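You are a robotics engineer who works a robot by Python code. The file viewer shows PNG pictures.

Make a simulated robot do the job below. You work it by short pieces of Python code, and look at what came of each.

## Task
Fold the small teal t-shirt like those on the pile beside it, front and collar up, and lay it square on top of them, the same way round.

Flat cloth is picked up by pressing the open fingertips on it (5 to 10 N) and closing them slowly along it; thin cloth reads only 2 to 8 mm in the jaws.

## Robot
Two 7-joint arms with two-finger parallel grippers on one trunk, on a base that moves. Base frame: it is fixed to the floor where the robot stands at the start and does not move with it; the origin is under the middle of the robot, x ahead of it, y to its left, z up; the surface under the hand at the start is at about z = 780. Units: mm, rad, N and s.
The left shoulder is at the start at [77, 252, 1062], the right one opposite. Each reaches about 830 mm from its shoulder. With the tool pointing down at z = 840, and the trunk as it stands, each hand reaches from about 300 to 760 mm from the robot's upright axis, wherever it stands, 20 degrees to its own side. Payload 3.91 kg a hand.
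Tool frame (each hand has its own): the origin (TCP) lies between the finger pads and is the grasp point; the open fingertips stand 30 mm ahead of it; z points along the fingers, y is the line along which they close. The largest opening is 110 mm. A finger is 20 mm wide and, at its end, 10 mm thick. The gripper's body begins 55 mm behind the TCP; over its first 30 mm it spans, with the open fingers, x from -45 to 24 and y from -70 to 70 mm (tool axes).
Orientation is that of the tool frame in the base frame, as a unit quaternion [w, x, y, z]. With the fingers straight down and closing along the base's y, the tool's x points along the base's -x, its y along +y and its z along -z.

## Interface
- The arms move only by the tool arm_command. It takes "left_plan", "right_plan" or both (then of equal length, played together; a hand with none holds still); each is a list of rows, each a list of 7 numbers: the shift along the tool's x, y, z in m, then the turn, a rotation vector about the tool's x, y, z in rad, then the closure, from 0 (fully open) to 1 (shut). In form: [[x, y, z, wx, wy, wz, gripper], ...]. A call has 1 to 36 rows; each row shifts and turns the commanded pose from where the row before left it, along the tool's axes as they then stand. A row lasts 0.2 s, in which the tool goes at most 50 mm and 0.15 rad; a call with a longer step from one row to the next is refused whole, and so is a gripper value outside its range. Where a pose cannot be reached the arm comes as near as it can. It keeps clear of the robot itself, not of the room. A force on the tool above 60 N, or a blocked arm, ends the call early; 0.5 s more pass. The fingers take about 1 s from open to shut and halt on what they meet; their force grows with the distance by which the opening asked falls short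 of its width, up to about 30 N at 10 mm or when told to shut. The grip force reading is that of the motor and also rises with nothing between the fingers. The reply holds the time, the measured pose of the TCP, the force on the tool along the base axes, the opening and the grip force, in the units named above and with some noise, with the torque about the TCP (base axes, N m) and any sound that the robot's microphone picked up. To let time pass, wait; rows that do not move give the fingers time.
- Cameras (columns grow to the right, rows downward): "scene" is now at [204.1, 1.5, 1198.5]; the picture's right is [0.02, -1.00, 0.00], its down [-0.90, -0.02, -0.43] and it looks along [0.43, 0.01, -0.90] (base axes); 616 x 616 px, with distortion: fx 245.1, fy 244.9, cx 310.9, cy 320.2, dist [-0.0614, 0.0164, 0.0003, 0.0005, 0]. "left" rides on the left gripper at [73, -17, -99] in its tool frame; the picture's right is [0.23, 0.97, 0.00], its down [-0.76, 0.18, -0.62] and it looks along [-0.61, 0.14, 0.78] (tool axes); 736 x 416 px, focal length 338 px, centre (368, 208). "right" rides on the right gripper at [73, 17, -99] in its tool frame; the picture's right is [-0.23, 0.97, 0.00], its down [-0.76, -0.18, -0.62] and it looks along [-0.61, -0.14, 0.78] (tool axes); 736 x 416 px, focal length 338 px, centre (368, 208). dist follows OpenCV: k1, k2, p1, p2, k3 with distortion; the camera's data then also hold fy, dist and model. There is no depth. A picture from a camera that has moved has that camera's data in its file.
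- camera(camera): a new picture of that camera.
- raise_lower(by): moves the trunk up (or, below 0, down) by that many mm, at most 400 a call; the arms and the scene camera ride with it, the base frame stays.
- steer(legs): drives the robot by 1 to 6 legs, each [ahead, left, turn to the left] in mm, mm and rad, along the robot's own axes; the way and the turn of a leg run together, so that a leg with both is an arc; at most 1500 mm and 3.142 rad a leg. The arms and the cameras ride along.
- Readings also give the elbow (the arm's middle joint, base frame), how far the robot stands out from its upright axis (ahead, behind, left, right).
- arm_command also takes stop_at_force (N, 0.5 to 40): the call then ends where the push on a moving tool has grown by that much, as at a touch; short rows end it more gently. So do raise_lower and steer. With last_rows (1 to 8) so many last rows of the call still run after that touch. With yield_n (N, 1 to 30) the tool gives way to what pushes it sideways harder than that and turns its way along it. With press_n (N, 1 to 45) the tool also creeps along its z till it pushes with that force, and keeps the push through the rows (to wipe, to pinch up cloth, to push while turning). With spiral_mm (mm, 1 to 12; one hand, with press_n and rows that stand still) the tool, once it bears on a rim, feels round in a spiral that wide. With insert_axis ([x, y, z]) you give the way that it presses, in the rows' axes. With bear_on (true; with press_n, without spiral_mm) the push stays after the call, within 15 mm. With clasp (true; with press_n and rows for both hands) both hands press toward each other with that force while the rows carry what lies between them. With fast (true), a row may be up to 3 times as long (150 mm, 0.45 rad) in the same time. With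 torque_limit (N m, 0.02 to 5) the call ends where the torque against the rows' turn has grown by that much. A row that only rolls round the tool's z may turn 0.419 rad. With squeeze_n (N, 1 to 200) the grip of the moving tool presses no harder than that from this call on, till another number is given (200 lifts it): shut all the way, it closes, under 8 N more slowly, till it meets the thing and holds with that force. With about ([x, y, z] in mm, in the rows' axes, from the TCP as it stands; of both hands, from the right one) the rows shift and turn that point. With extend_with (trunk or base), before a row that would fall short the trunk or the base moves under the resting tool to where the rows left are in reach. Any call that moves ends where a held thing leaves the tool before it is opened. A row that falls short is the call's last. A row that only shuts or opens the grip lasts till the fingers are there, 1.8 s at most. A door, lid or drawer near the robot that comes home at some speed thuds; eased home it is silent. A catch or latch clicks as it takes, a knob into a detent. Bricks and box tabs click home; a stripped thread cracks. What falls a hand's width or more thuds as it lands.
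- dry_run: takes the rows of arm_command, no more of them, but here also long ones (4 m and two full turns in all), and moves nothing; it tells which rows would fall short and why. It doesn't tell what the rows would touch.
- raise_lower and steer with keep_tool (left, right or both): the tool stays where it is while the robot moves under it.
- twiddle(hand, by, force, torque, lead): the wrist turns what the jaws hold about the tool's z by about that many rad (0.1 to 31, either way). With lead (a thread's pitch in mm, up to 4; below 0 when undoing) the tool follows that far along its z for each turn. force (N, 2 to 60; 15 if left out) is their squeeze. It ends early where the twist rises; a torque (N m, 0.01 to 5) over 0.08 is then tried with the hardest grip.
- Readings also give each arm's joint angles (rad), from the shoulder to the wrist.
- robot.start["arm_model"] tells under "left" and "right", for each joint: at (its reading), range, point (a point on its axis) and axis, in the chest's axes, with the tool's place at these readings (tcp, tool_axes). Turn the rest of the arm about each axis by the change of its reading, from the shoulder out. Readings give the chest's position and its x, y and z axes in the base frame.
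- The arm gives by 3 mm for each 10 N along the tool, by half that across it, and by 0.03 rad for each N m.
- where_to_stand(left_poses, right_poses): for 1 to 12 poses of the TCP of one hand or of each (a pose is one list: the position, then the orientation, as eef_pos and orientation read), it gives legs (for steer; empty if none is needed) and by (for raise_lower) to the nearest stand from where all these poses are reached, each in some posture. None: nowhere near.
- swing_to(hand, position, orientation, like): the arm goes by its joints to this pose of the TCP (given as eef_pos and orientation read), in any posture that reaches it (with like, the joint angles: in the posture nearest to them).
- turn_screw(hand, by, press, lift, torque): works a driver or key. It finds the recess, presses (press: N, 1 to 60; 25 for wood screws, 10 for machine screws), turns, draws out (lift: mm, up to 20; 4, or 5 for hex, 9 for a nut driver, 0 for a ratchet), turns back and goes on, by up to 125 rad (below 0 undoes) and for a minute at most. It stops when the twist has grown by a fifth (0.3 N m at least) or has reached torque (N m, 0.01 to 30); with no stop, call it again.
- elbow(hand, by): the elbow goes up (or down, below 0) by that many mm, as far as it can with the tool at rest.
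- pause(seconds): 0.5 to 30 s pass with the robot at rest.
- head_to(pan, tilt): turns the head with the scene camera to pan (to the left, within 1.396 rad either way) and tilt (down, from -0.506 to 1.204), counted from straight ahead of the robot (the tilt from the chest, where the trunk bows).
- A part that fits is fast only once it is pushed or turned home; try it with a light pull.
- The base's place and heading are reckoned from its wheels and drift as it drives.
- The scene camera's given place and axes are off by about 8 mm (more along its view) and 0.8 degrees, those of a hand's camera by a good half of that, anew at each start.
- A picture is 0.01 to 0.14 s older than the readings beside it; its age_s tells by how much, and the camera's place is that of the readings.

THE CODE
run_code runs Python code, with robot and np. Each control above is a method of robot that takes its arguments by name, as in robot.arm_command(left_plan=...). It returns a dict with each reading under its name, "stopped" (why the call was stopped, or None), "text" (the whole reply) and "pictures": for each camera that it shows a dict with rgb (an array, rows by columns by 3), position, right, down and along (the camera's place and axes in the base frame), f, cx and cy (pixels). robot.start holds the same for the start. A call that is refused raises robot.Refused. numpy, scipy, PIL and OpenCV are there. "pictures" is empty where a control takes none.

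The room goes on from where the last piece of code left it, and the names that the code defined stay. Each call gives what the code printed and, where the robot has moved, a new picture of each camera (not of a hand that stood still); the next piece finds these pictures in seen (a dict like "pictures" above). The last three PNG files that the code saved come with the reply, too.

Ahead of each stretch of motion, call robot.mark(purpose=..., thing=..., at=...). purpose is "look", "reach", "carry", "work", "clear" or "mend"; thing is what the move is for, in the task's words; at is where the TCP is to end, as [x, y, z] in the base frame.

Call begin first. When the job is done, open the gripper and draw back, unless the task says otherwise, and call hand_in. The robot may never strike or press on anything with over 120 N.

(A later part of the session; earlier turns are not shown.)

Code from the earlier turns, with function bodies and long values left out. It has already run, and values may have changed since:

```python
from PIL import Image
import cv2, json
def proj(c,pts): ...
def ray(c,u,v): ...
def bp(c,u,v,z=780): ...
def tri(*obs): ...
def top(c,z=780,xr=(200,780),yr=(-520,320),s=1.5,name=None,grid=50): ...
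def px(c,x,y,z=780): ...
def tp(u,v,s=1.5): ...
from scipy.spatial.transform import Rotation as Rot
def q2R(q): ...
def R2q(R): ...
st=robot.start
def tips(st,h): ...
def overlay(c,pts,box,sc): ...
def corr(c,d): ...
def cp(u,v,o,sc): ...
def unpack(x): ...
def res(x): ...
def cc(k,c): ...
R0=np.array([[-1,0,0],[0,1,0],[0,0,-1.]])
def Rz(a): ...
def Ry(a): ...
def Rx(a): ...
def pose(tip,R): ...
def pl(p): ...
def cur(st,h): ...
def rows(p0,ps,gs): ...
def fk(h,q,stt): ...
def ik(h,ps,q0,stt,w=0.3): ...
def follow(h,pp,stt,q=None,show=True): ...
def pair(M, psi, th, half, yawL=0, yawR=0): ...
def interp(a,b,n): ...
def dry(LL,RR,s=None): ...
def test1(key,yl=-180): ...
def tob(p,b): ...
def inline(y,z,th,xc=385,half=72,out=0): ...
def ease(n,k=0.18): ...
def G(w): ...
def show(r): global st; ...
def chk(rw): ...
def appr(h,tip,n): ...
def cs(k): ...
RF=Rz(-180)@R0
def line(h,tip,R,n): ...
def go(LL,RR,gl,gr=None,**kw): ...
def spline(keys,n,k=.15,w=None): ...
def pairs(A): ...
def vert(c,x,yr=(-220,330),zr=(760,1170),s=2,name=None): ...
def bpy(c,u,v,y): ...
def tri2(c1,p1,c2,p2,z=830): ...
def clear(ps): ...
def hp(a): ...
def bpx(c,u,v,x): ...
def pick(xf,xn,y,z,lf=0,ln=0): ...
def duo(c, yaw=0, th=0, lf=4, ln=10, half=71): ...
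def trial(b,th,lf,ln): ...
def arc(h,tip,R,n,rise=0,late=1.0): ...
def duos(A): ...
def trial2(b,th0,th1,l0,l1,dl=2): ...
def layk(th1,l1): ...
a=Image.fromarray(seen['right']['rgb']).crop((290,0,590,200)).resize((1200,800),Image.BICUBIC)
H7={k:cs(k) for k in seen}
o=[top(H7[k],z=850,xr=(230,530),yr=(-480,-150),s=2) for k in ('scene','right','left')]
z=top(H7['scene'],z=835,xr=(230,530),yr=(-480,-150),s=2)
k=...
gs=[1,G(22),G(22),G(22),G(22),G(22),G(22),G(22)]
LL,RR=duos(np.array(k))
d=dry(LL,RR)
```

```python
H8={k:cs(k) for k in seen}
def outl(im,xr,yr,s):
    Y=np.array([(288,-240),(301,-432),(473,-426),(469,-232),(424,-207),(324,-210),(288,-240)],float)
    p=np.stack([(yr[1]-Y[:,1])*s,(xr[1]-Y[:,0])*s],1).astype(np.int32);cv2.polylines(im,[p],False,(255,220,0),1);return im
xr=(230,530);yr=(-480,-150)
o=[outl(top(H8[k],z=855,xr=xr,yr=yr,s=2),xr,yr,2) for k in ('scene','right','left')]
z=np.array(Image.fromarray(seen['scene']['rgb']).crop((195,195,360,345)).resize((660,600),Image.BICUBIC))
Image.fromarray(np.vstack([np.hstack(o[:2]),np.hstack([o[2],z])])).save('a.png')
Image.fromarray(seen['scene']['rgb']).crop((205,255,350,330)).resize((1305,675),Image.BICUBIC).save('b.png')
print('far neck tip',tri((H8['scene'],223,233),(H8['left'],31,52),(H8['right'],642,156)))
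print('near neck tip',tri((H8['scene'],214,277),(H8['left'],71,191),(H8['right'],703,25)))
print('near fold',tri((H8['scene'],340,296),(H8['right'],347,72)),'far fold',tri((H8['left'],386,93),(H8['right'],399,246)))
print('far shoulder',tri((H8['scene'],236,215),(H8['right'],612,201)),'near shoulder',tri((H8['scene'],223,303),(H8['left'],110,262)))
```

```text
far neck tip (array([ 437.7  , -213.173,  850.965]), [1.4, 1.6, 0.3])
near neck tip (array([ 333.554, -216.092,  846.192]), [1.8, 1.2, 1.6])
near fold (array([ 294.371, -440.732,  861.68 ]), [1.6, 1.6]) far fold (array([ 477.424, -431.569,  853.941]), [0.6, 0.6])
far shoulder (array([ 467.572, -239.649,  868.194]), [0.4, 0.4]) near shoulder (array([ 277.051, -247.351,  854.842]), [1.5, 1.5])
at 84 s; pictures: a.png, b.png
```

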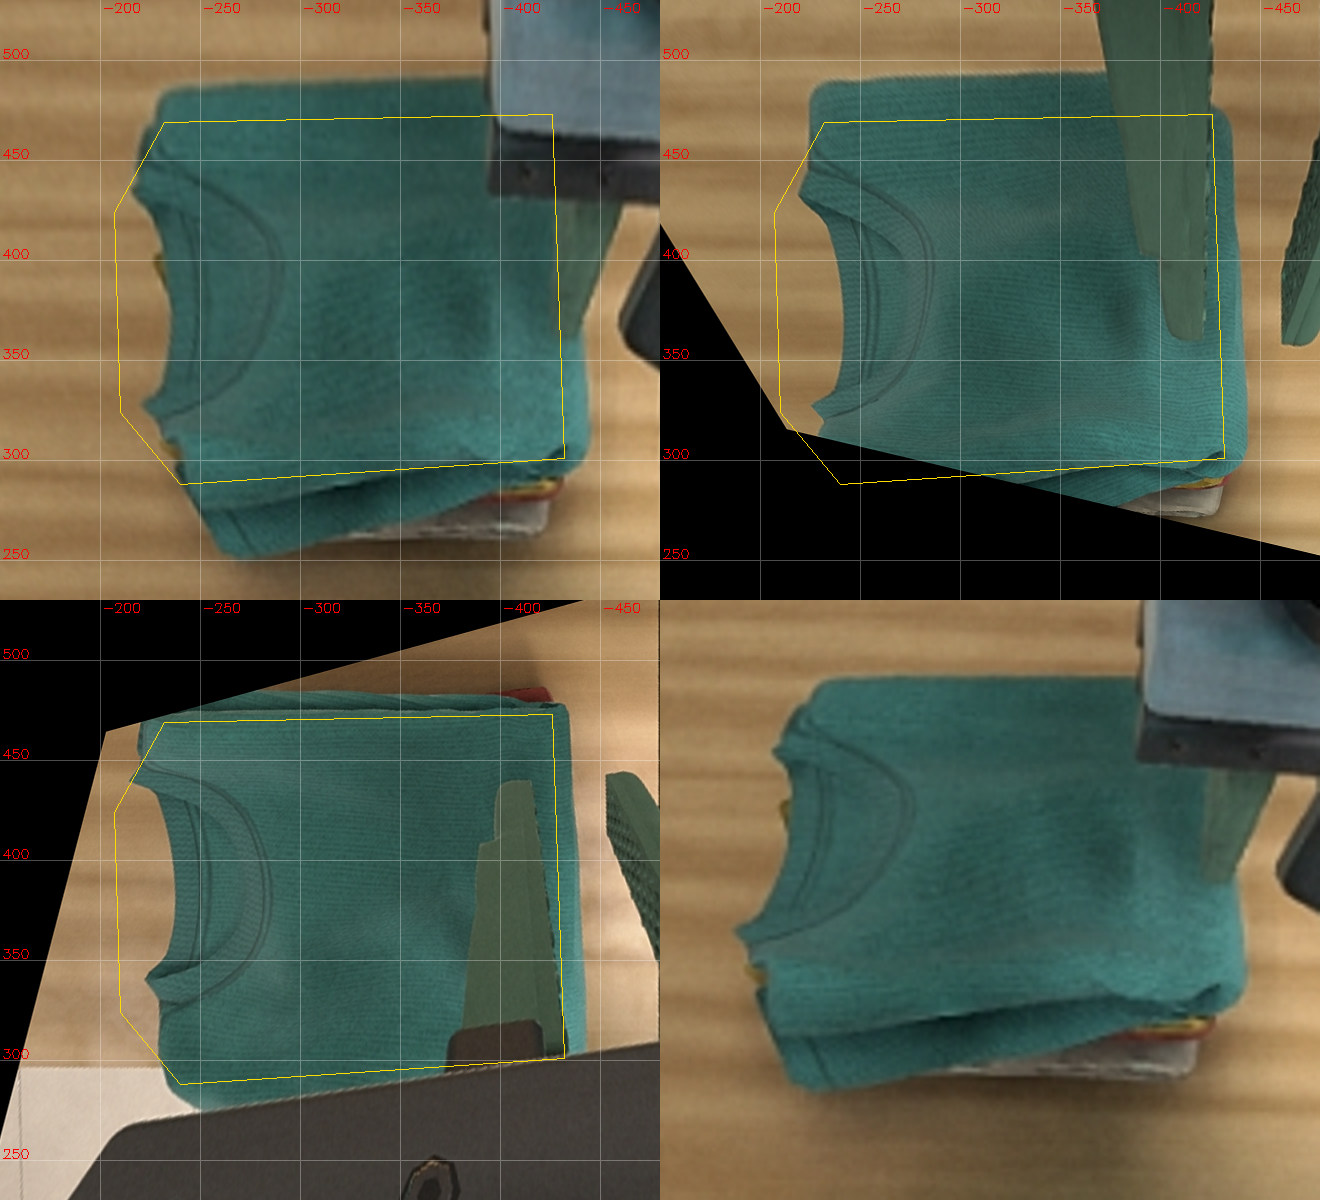

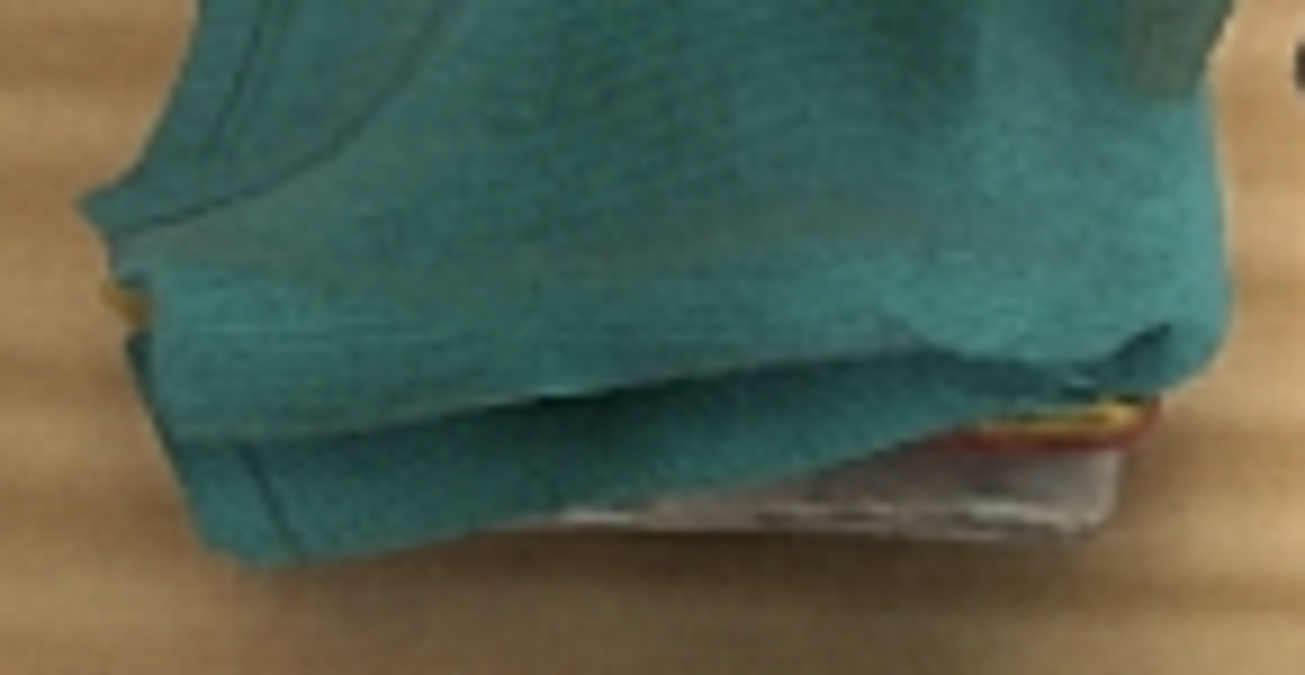

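```python
RP=Rz(3)@Ry(-15)@R0
def via(h,pts,R,n,k=.22):
    a=cur(st,h);t0=a[0]+30*a[1][:,2];rv=Rot.from_matrix(a[1].T@R).as_rotvec()
    Pth=spline([t0]+list(pts),n,k=k);return [pose(p,a[1]@Rot.from_rotvec(rv*min(1,s*1.25)).as_matrix()) for p,s in zip(Pth,ease(n,k))]
n=13
RR=via('right',[(268,-350,912),(243,-288,870),(241,-282,818)],RP,n)
LL=via('left',[(490,-300,975),(515,-190,990)],Ry(-5)@RF,n)
push=[pose(p,RP) for p in [(262,-282,816),(270,-282,826),(273,-282,838),(280,-282,845),(288,-282,847)]]
d=dry(LL+[LL[-1]]*5,RR+push);print(d)
if d.startswith('every'):
    robot.mark(purpose='reach',thing='small teal t-shirt, near corner that sticks out',at=[233,-282,847])
    r=go(LL,RR,[G(22+88*s) for s in ease(n)],[G(22+14*min(1,3.3*s)) if s>.07 else G(22) for s in ease(n)])
```

```text
every row is in reach
stopped None t 86.8
left tip [ 514.7 -189.7  990.5] z [ 0.09  0.   -1.  ] x [ 1.   -0.    0.09] F [-0.8, 0.7, -1.2] w 108.1 g 0.1 q [2.41, 0.475, -1.595, 1.148, 1.698, -1.696, -2.468]
right tip [ 239.6 -282.5  818.9] z [ 0.26  0.02 -0.97] x [-0.96 -0.05 -0.26] F [-0.4, -0.2, 0.0] w 35.7 g 0.0 q [2.147, -0.134, -1.672, 1.833, -1.831, 1.557, -1.21]
at 87 s; pictures: scene, right, left
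```

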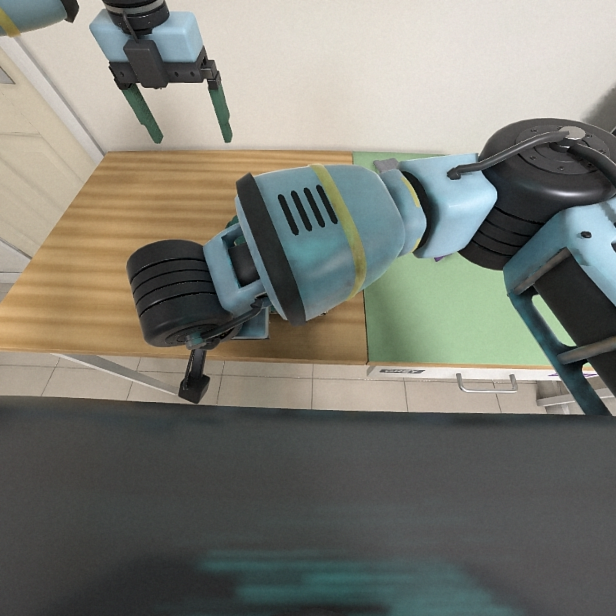

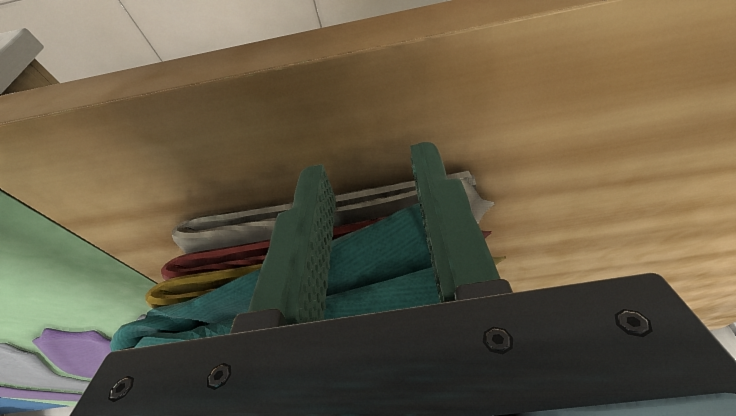

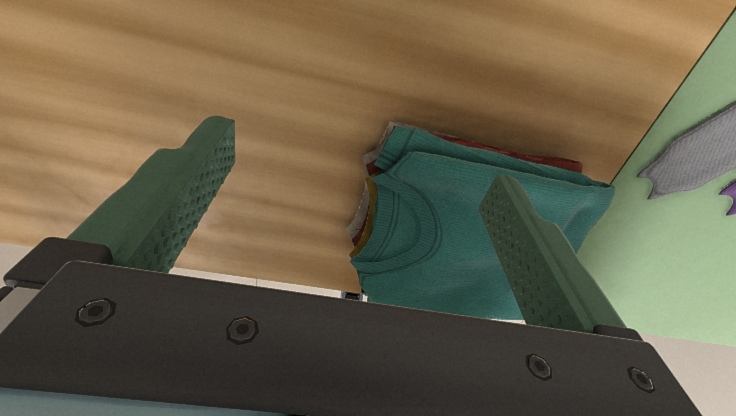

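```python
H9={k:cs(k) for k in seen}
a=Image.fromarray(seen['right']['rgb']).crop((100,130,540,360)).resize((1320,690),Image.BICUBIC)
b=Image.fromarray(seen['left']['rgb']).crop((330,100,660,280)).resize((1320,720),Image.BICUBIC)
Image.fromarray(np.clip(np.vstack([a,b])*1.3,0,255).astype(np.uint8)).save('a.png')
# intersect rays of the right camera with the scene's silhouette of the same edge
def cross(uv,edge,c=H9['right'],s=H8['scene']):
    best=None
    E=np.array(edge,float);E=E[np.argsort(E[:,0])]
    for z in np.arange(780,880,.5):
        p=bp(c,*uv,z);u,v=proj(s,p);e=abs(v-np.interp(u,E[:,0],E[:,1]))
        if best is None or e<best[0]:best=(e,p)
    return best[1].round(0)
hemE=[(205+u/9-.5,255+v/9-.5) for u,v in [(200,545),(260,570),(400,555),(560,510),(800,470),(950,425)]]
print('hem edge',[cross(uv,hemE) for uv in [(415,207),(370,226),(335,240),(255,272)]])
print('far hem corner',[bp(H9['left'],400,126,z).round(0) for z in (830,840,850)],'far top',[bp(H9['left'],412,152,z).round(0) for z in (860,868)])
print('grey near bottom',bp(H9['right'],400,183,783).round(0))
```

```text
hem edge [array([ 266., -265.,  822.]), array([ 266., -287.,  829.]), array([ 273., -306.,  830.]), array([ 281., -351.,  837.])]
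far hem corner [array([ 484., -227.,  830.]), array([ 487., -225.,  840.]), array([ 490., -223.,  850.])] far top [array([ 474., -237.,  860.]), array([ 477., -235.,  868.])]
grey near bottom [ 293. -269.  783.]
at 87 s; pictures: a.png
```

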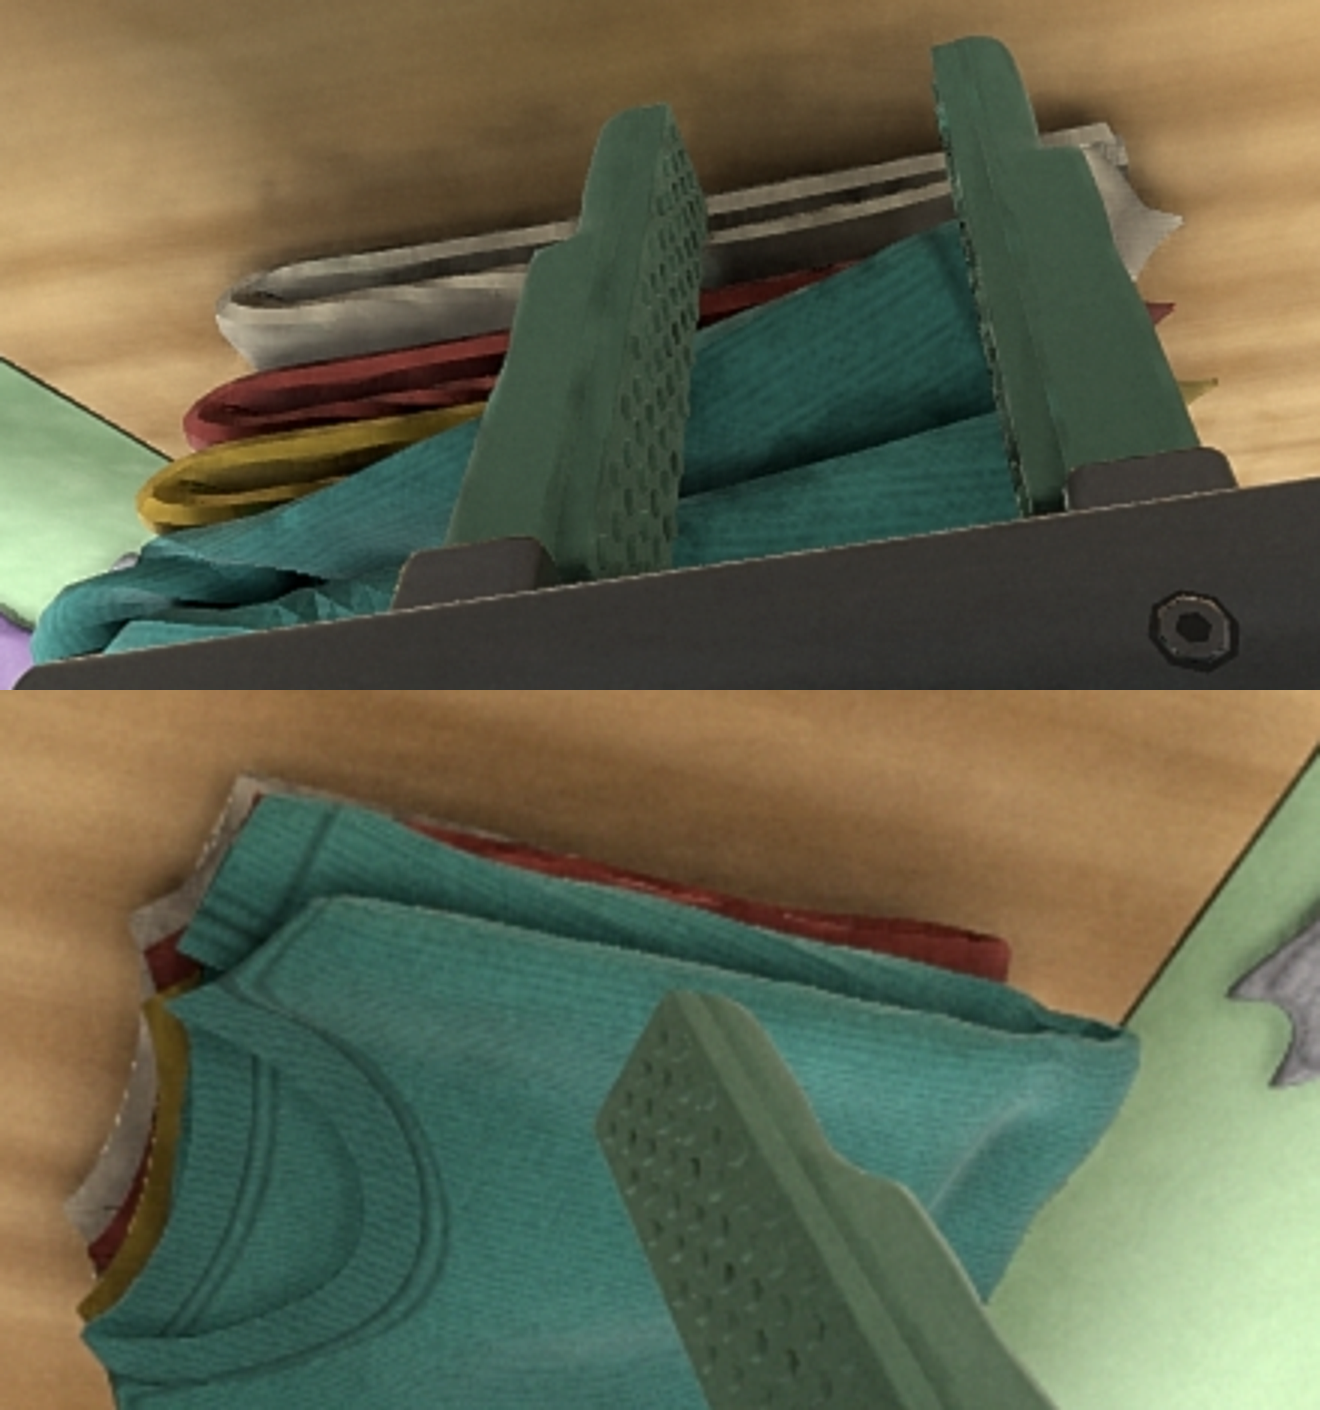

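```python
Pth=spline([(239.6,-282.5,818.5),(256,-281,815),(268,-281,821),(273,-281,833),(279,-281,842),(290,-281,845)],14,k=.15)
RR=[pose(p,RP) for p in Pth]
robot.mark(purpose='work',thing='small teal t-shirt, square its near edge on the pile',at=[282,-281,874])
r=go(None,RR,G(36),stop_at_force=4)
```

```text
stopped None t 90.1
left tip [ 514.6 -189.7  990.6] z [ 0.09  0.   -1.  ] x [ 1.   -0.    0.09] F [-0.7, 0.6, -1.2] w 108.1 g 0.0 q [2.41, 0.475, -1.595, 1.15, 1.698, -1.696, -2.468]
right tip [ 290.9 -280.4  845. ] z [ 0.26  0.02 -0.97] x [-0.96 -0.05 -0.26] F [-0.4, 0.1, 0.4] w 35.7 g 0.1 q [2.185, -0.101, -1.627, 1.702, -1.785, 1.548, -1.377]
at 90 s; pictures: scene, right
```

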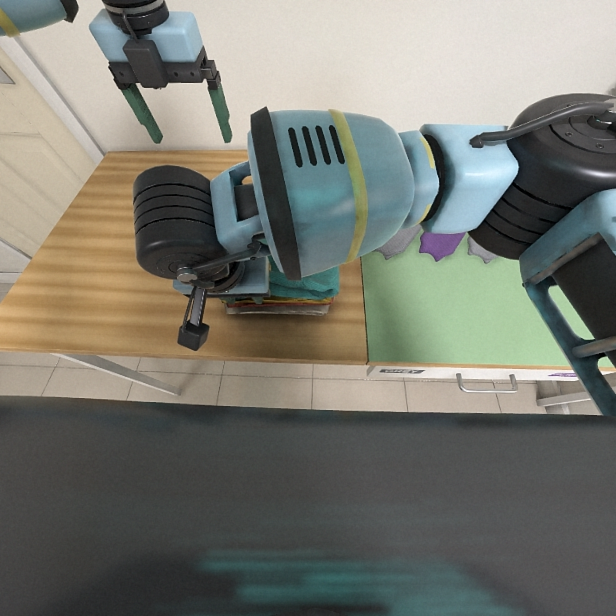

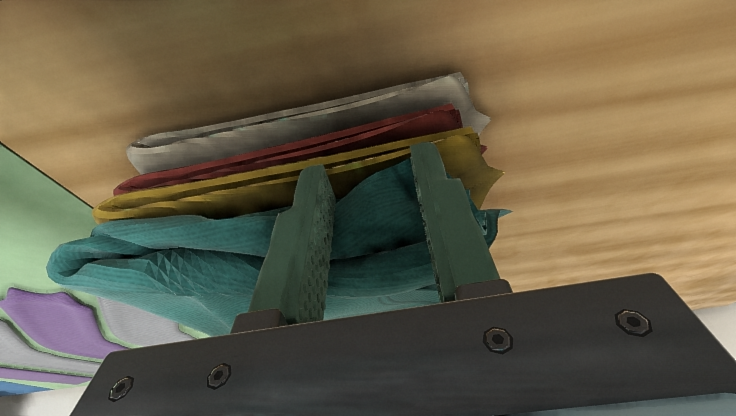

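```python
cl=robot.camera(camera='left')['pictures']['left']
a=Image.fromarray(H9['left']['rgb']).crop((320,100,660,330)).resize((1020,690),Image.BICUBIC)
b=Image.fromarray(cl['rgb']).crop((320,100,660,330)).resize((1020,690),Image.BICUBIC)
Image.fromarray(np.clip(np.vstack([a,b])*1.3,0,255).astype(np.uint8)).save('a.png')
```

```text
at 90 s; pictures: a.png
```

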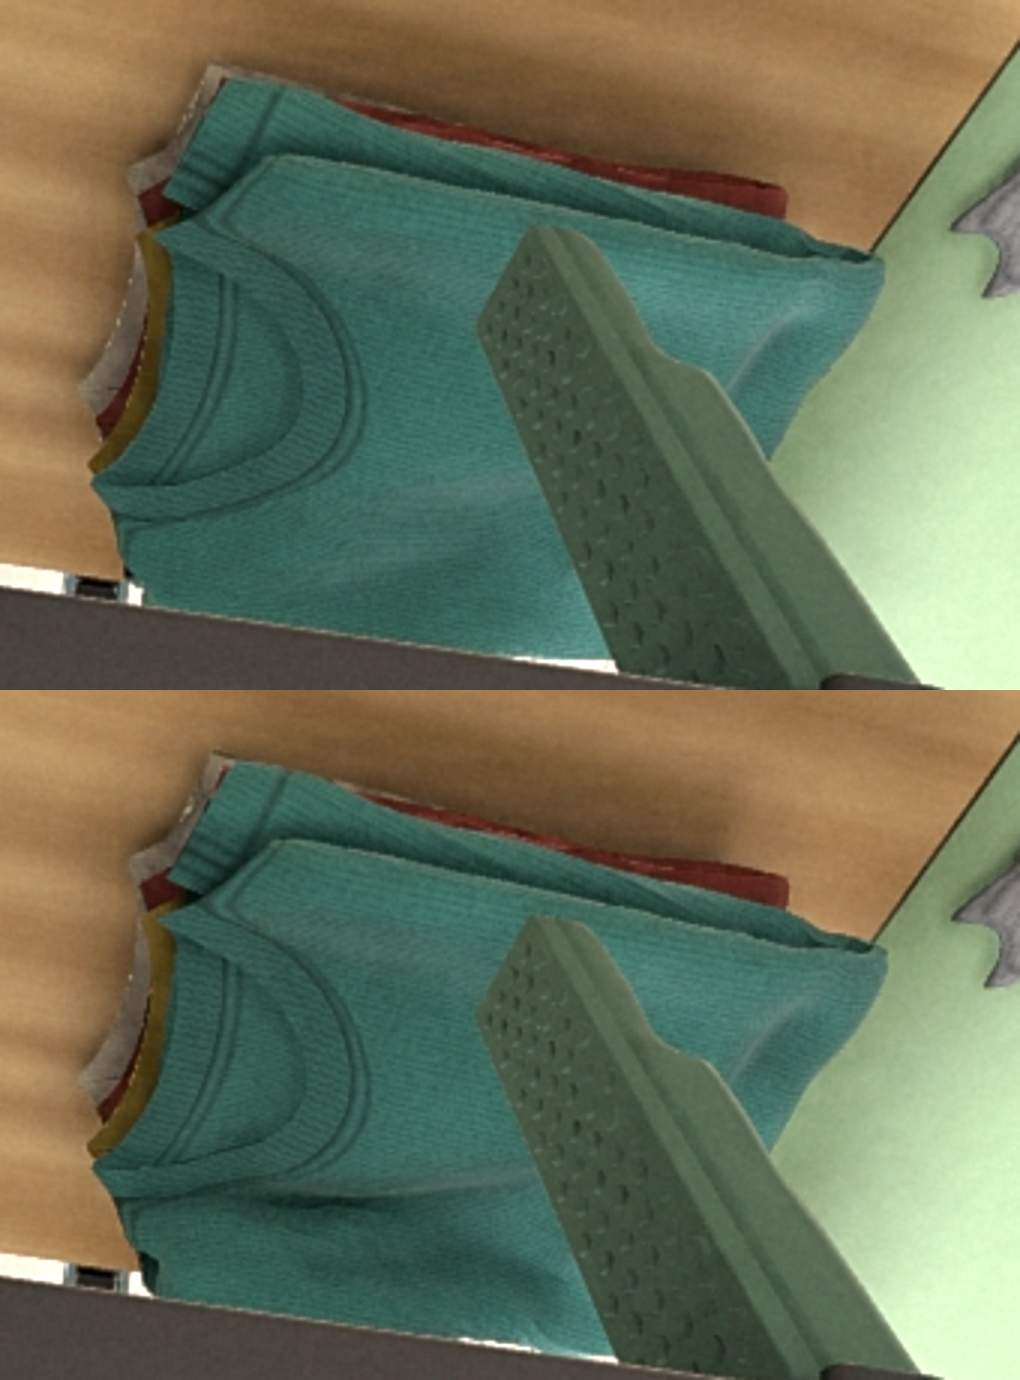

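```python
print(st['time_s'],st['right_eef_pos'])
n=17
RR=via('right',[(272,-281,846),(252,-283,852),(243,-310,885),(255,-420,935),(300,-560,965)],Ry(-8)@R0,n,k=.35)
gs=[G(36+74*np.clip((s-.2)/.6,0,1)) for s in ease(n,.35)]
d=robot.dry_run(right_plan=rows(cur(st,'right'),RR,gs))['text'];print(d,chk(rows(cur(st,'right'),RR,gs)))
if d.startswith('every'):
    robot.mark(purpose='clear',thing='small teal t-shirt, on the pile',at=[296,-560,995])
    r=go(None,RR,gs)
```

```text
90.1 [283.2, -280.9, 874.0]
every row is in reach (np.float64(33.4), np.float64(0.015))
stopped None t 93.9
left tip [ 514.6 -189.7  990.6] z [ 0.09  0.   -1.  ] x [ 1.   -0.    0.09] F [-0.7, 0.6, -1.1] w 108.1 g 0.1 q [2.412, 0.475, -1.595, 1.148, 1.698, -1.696, -2.468]
right tip [ 300.1 -560.1  966.4] z [ 0.14  0.   -0.99] x [-0.99 -0.01 -0.14] F [0.0, 0.5, 0.2] w 109.9 g 0.0 q [2.278, 0.731, -1.316, 2.157, -1.422, 1.782, -1.696]
at 94 s; pictures: scene, right
```

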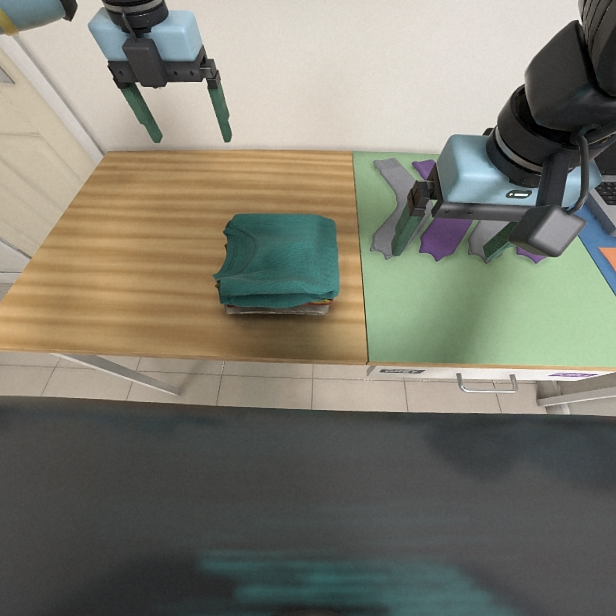

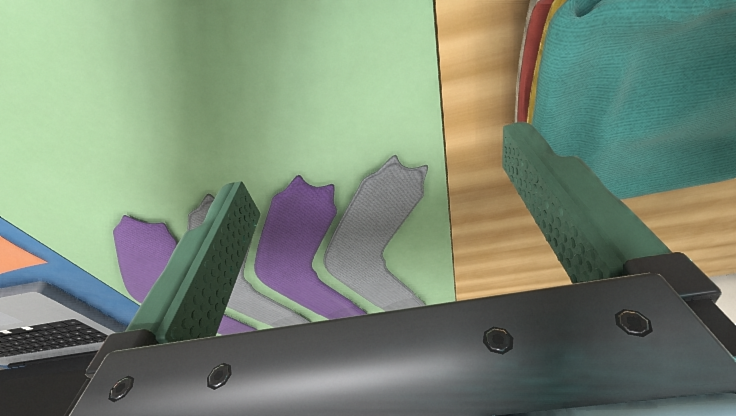

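```python
F={k:cc(k,robot.camera(camera=k)['pictures'][k]) for k in ('scene','left','right')}
o=[outl(top(F[k],z=z,xr=xr,yr=yr,s=2),xr,yr,2) for k,z in (('scene',840),('scene',865),('left',855),('right',858))]
Image.fromarray(np.vstack([np.hstack(o[:2]),np.hstack(o[2:])])).save('a.png')
Image.fromarray(F['scene']['rgb']).crop((195,195,360,330)).resize((1320,1080),Image.BICUBIC).save('b.png')
Image.fromarray(F['left']['rgb']).crop((320,100,660,330)).resize((1020,690),Image.BICUBIC).save('c.png')
```

```text
at 94 s; pictures: a.png, b.png, c.png
```

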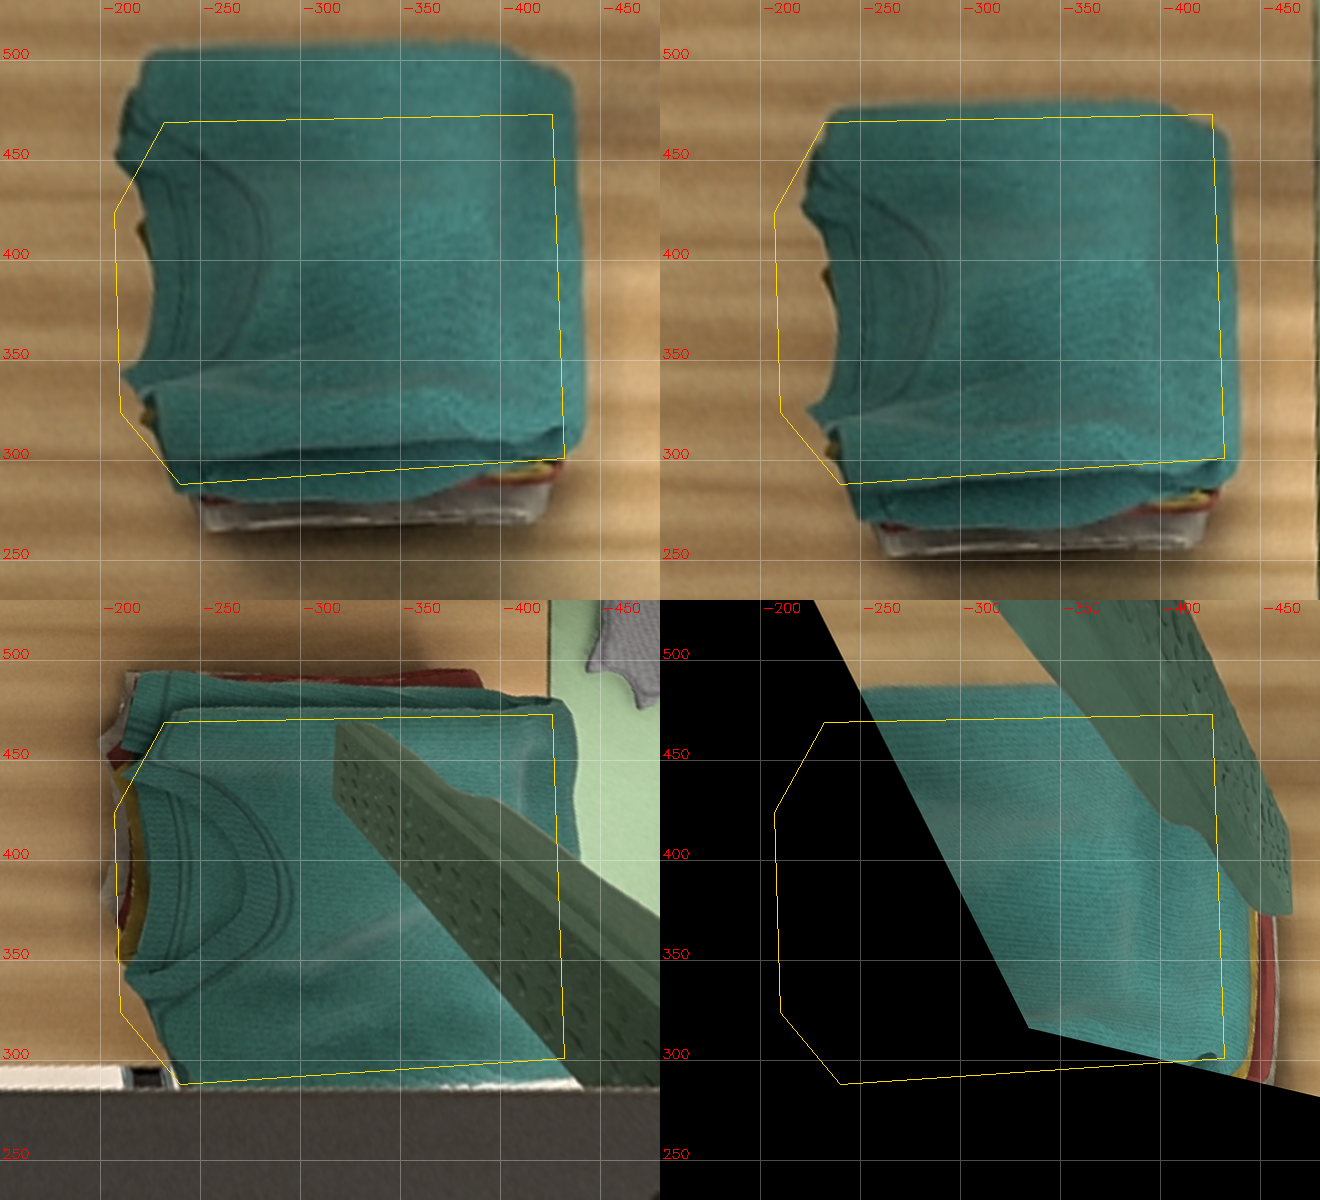

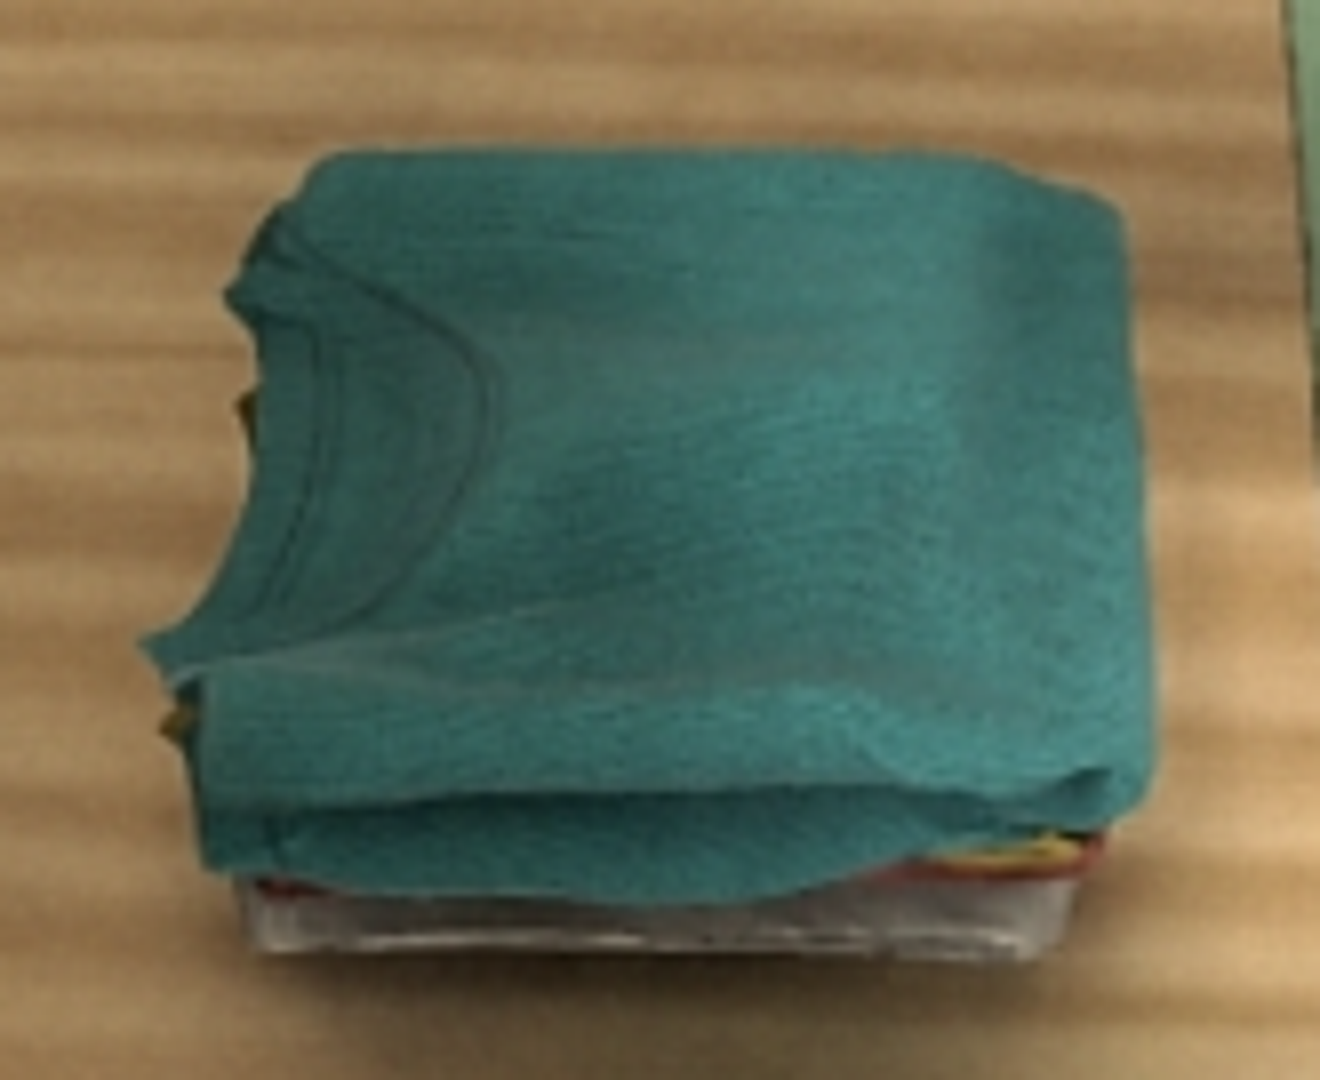

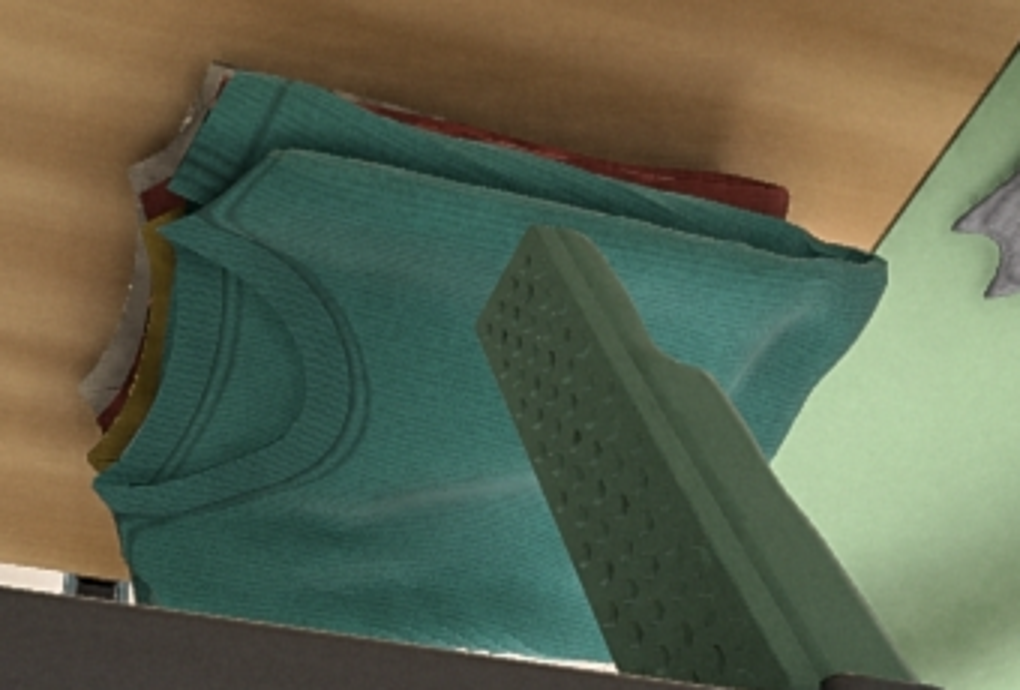

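Request:
hand_in()

```text
Handed in.
```

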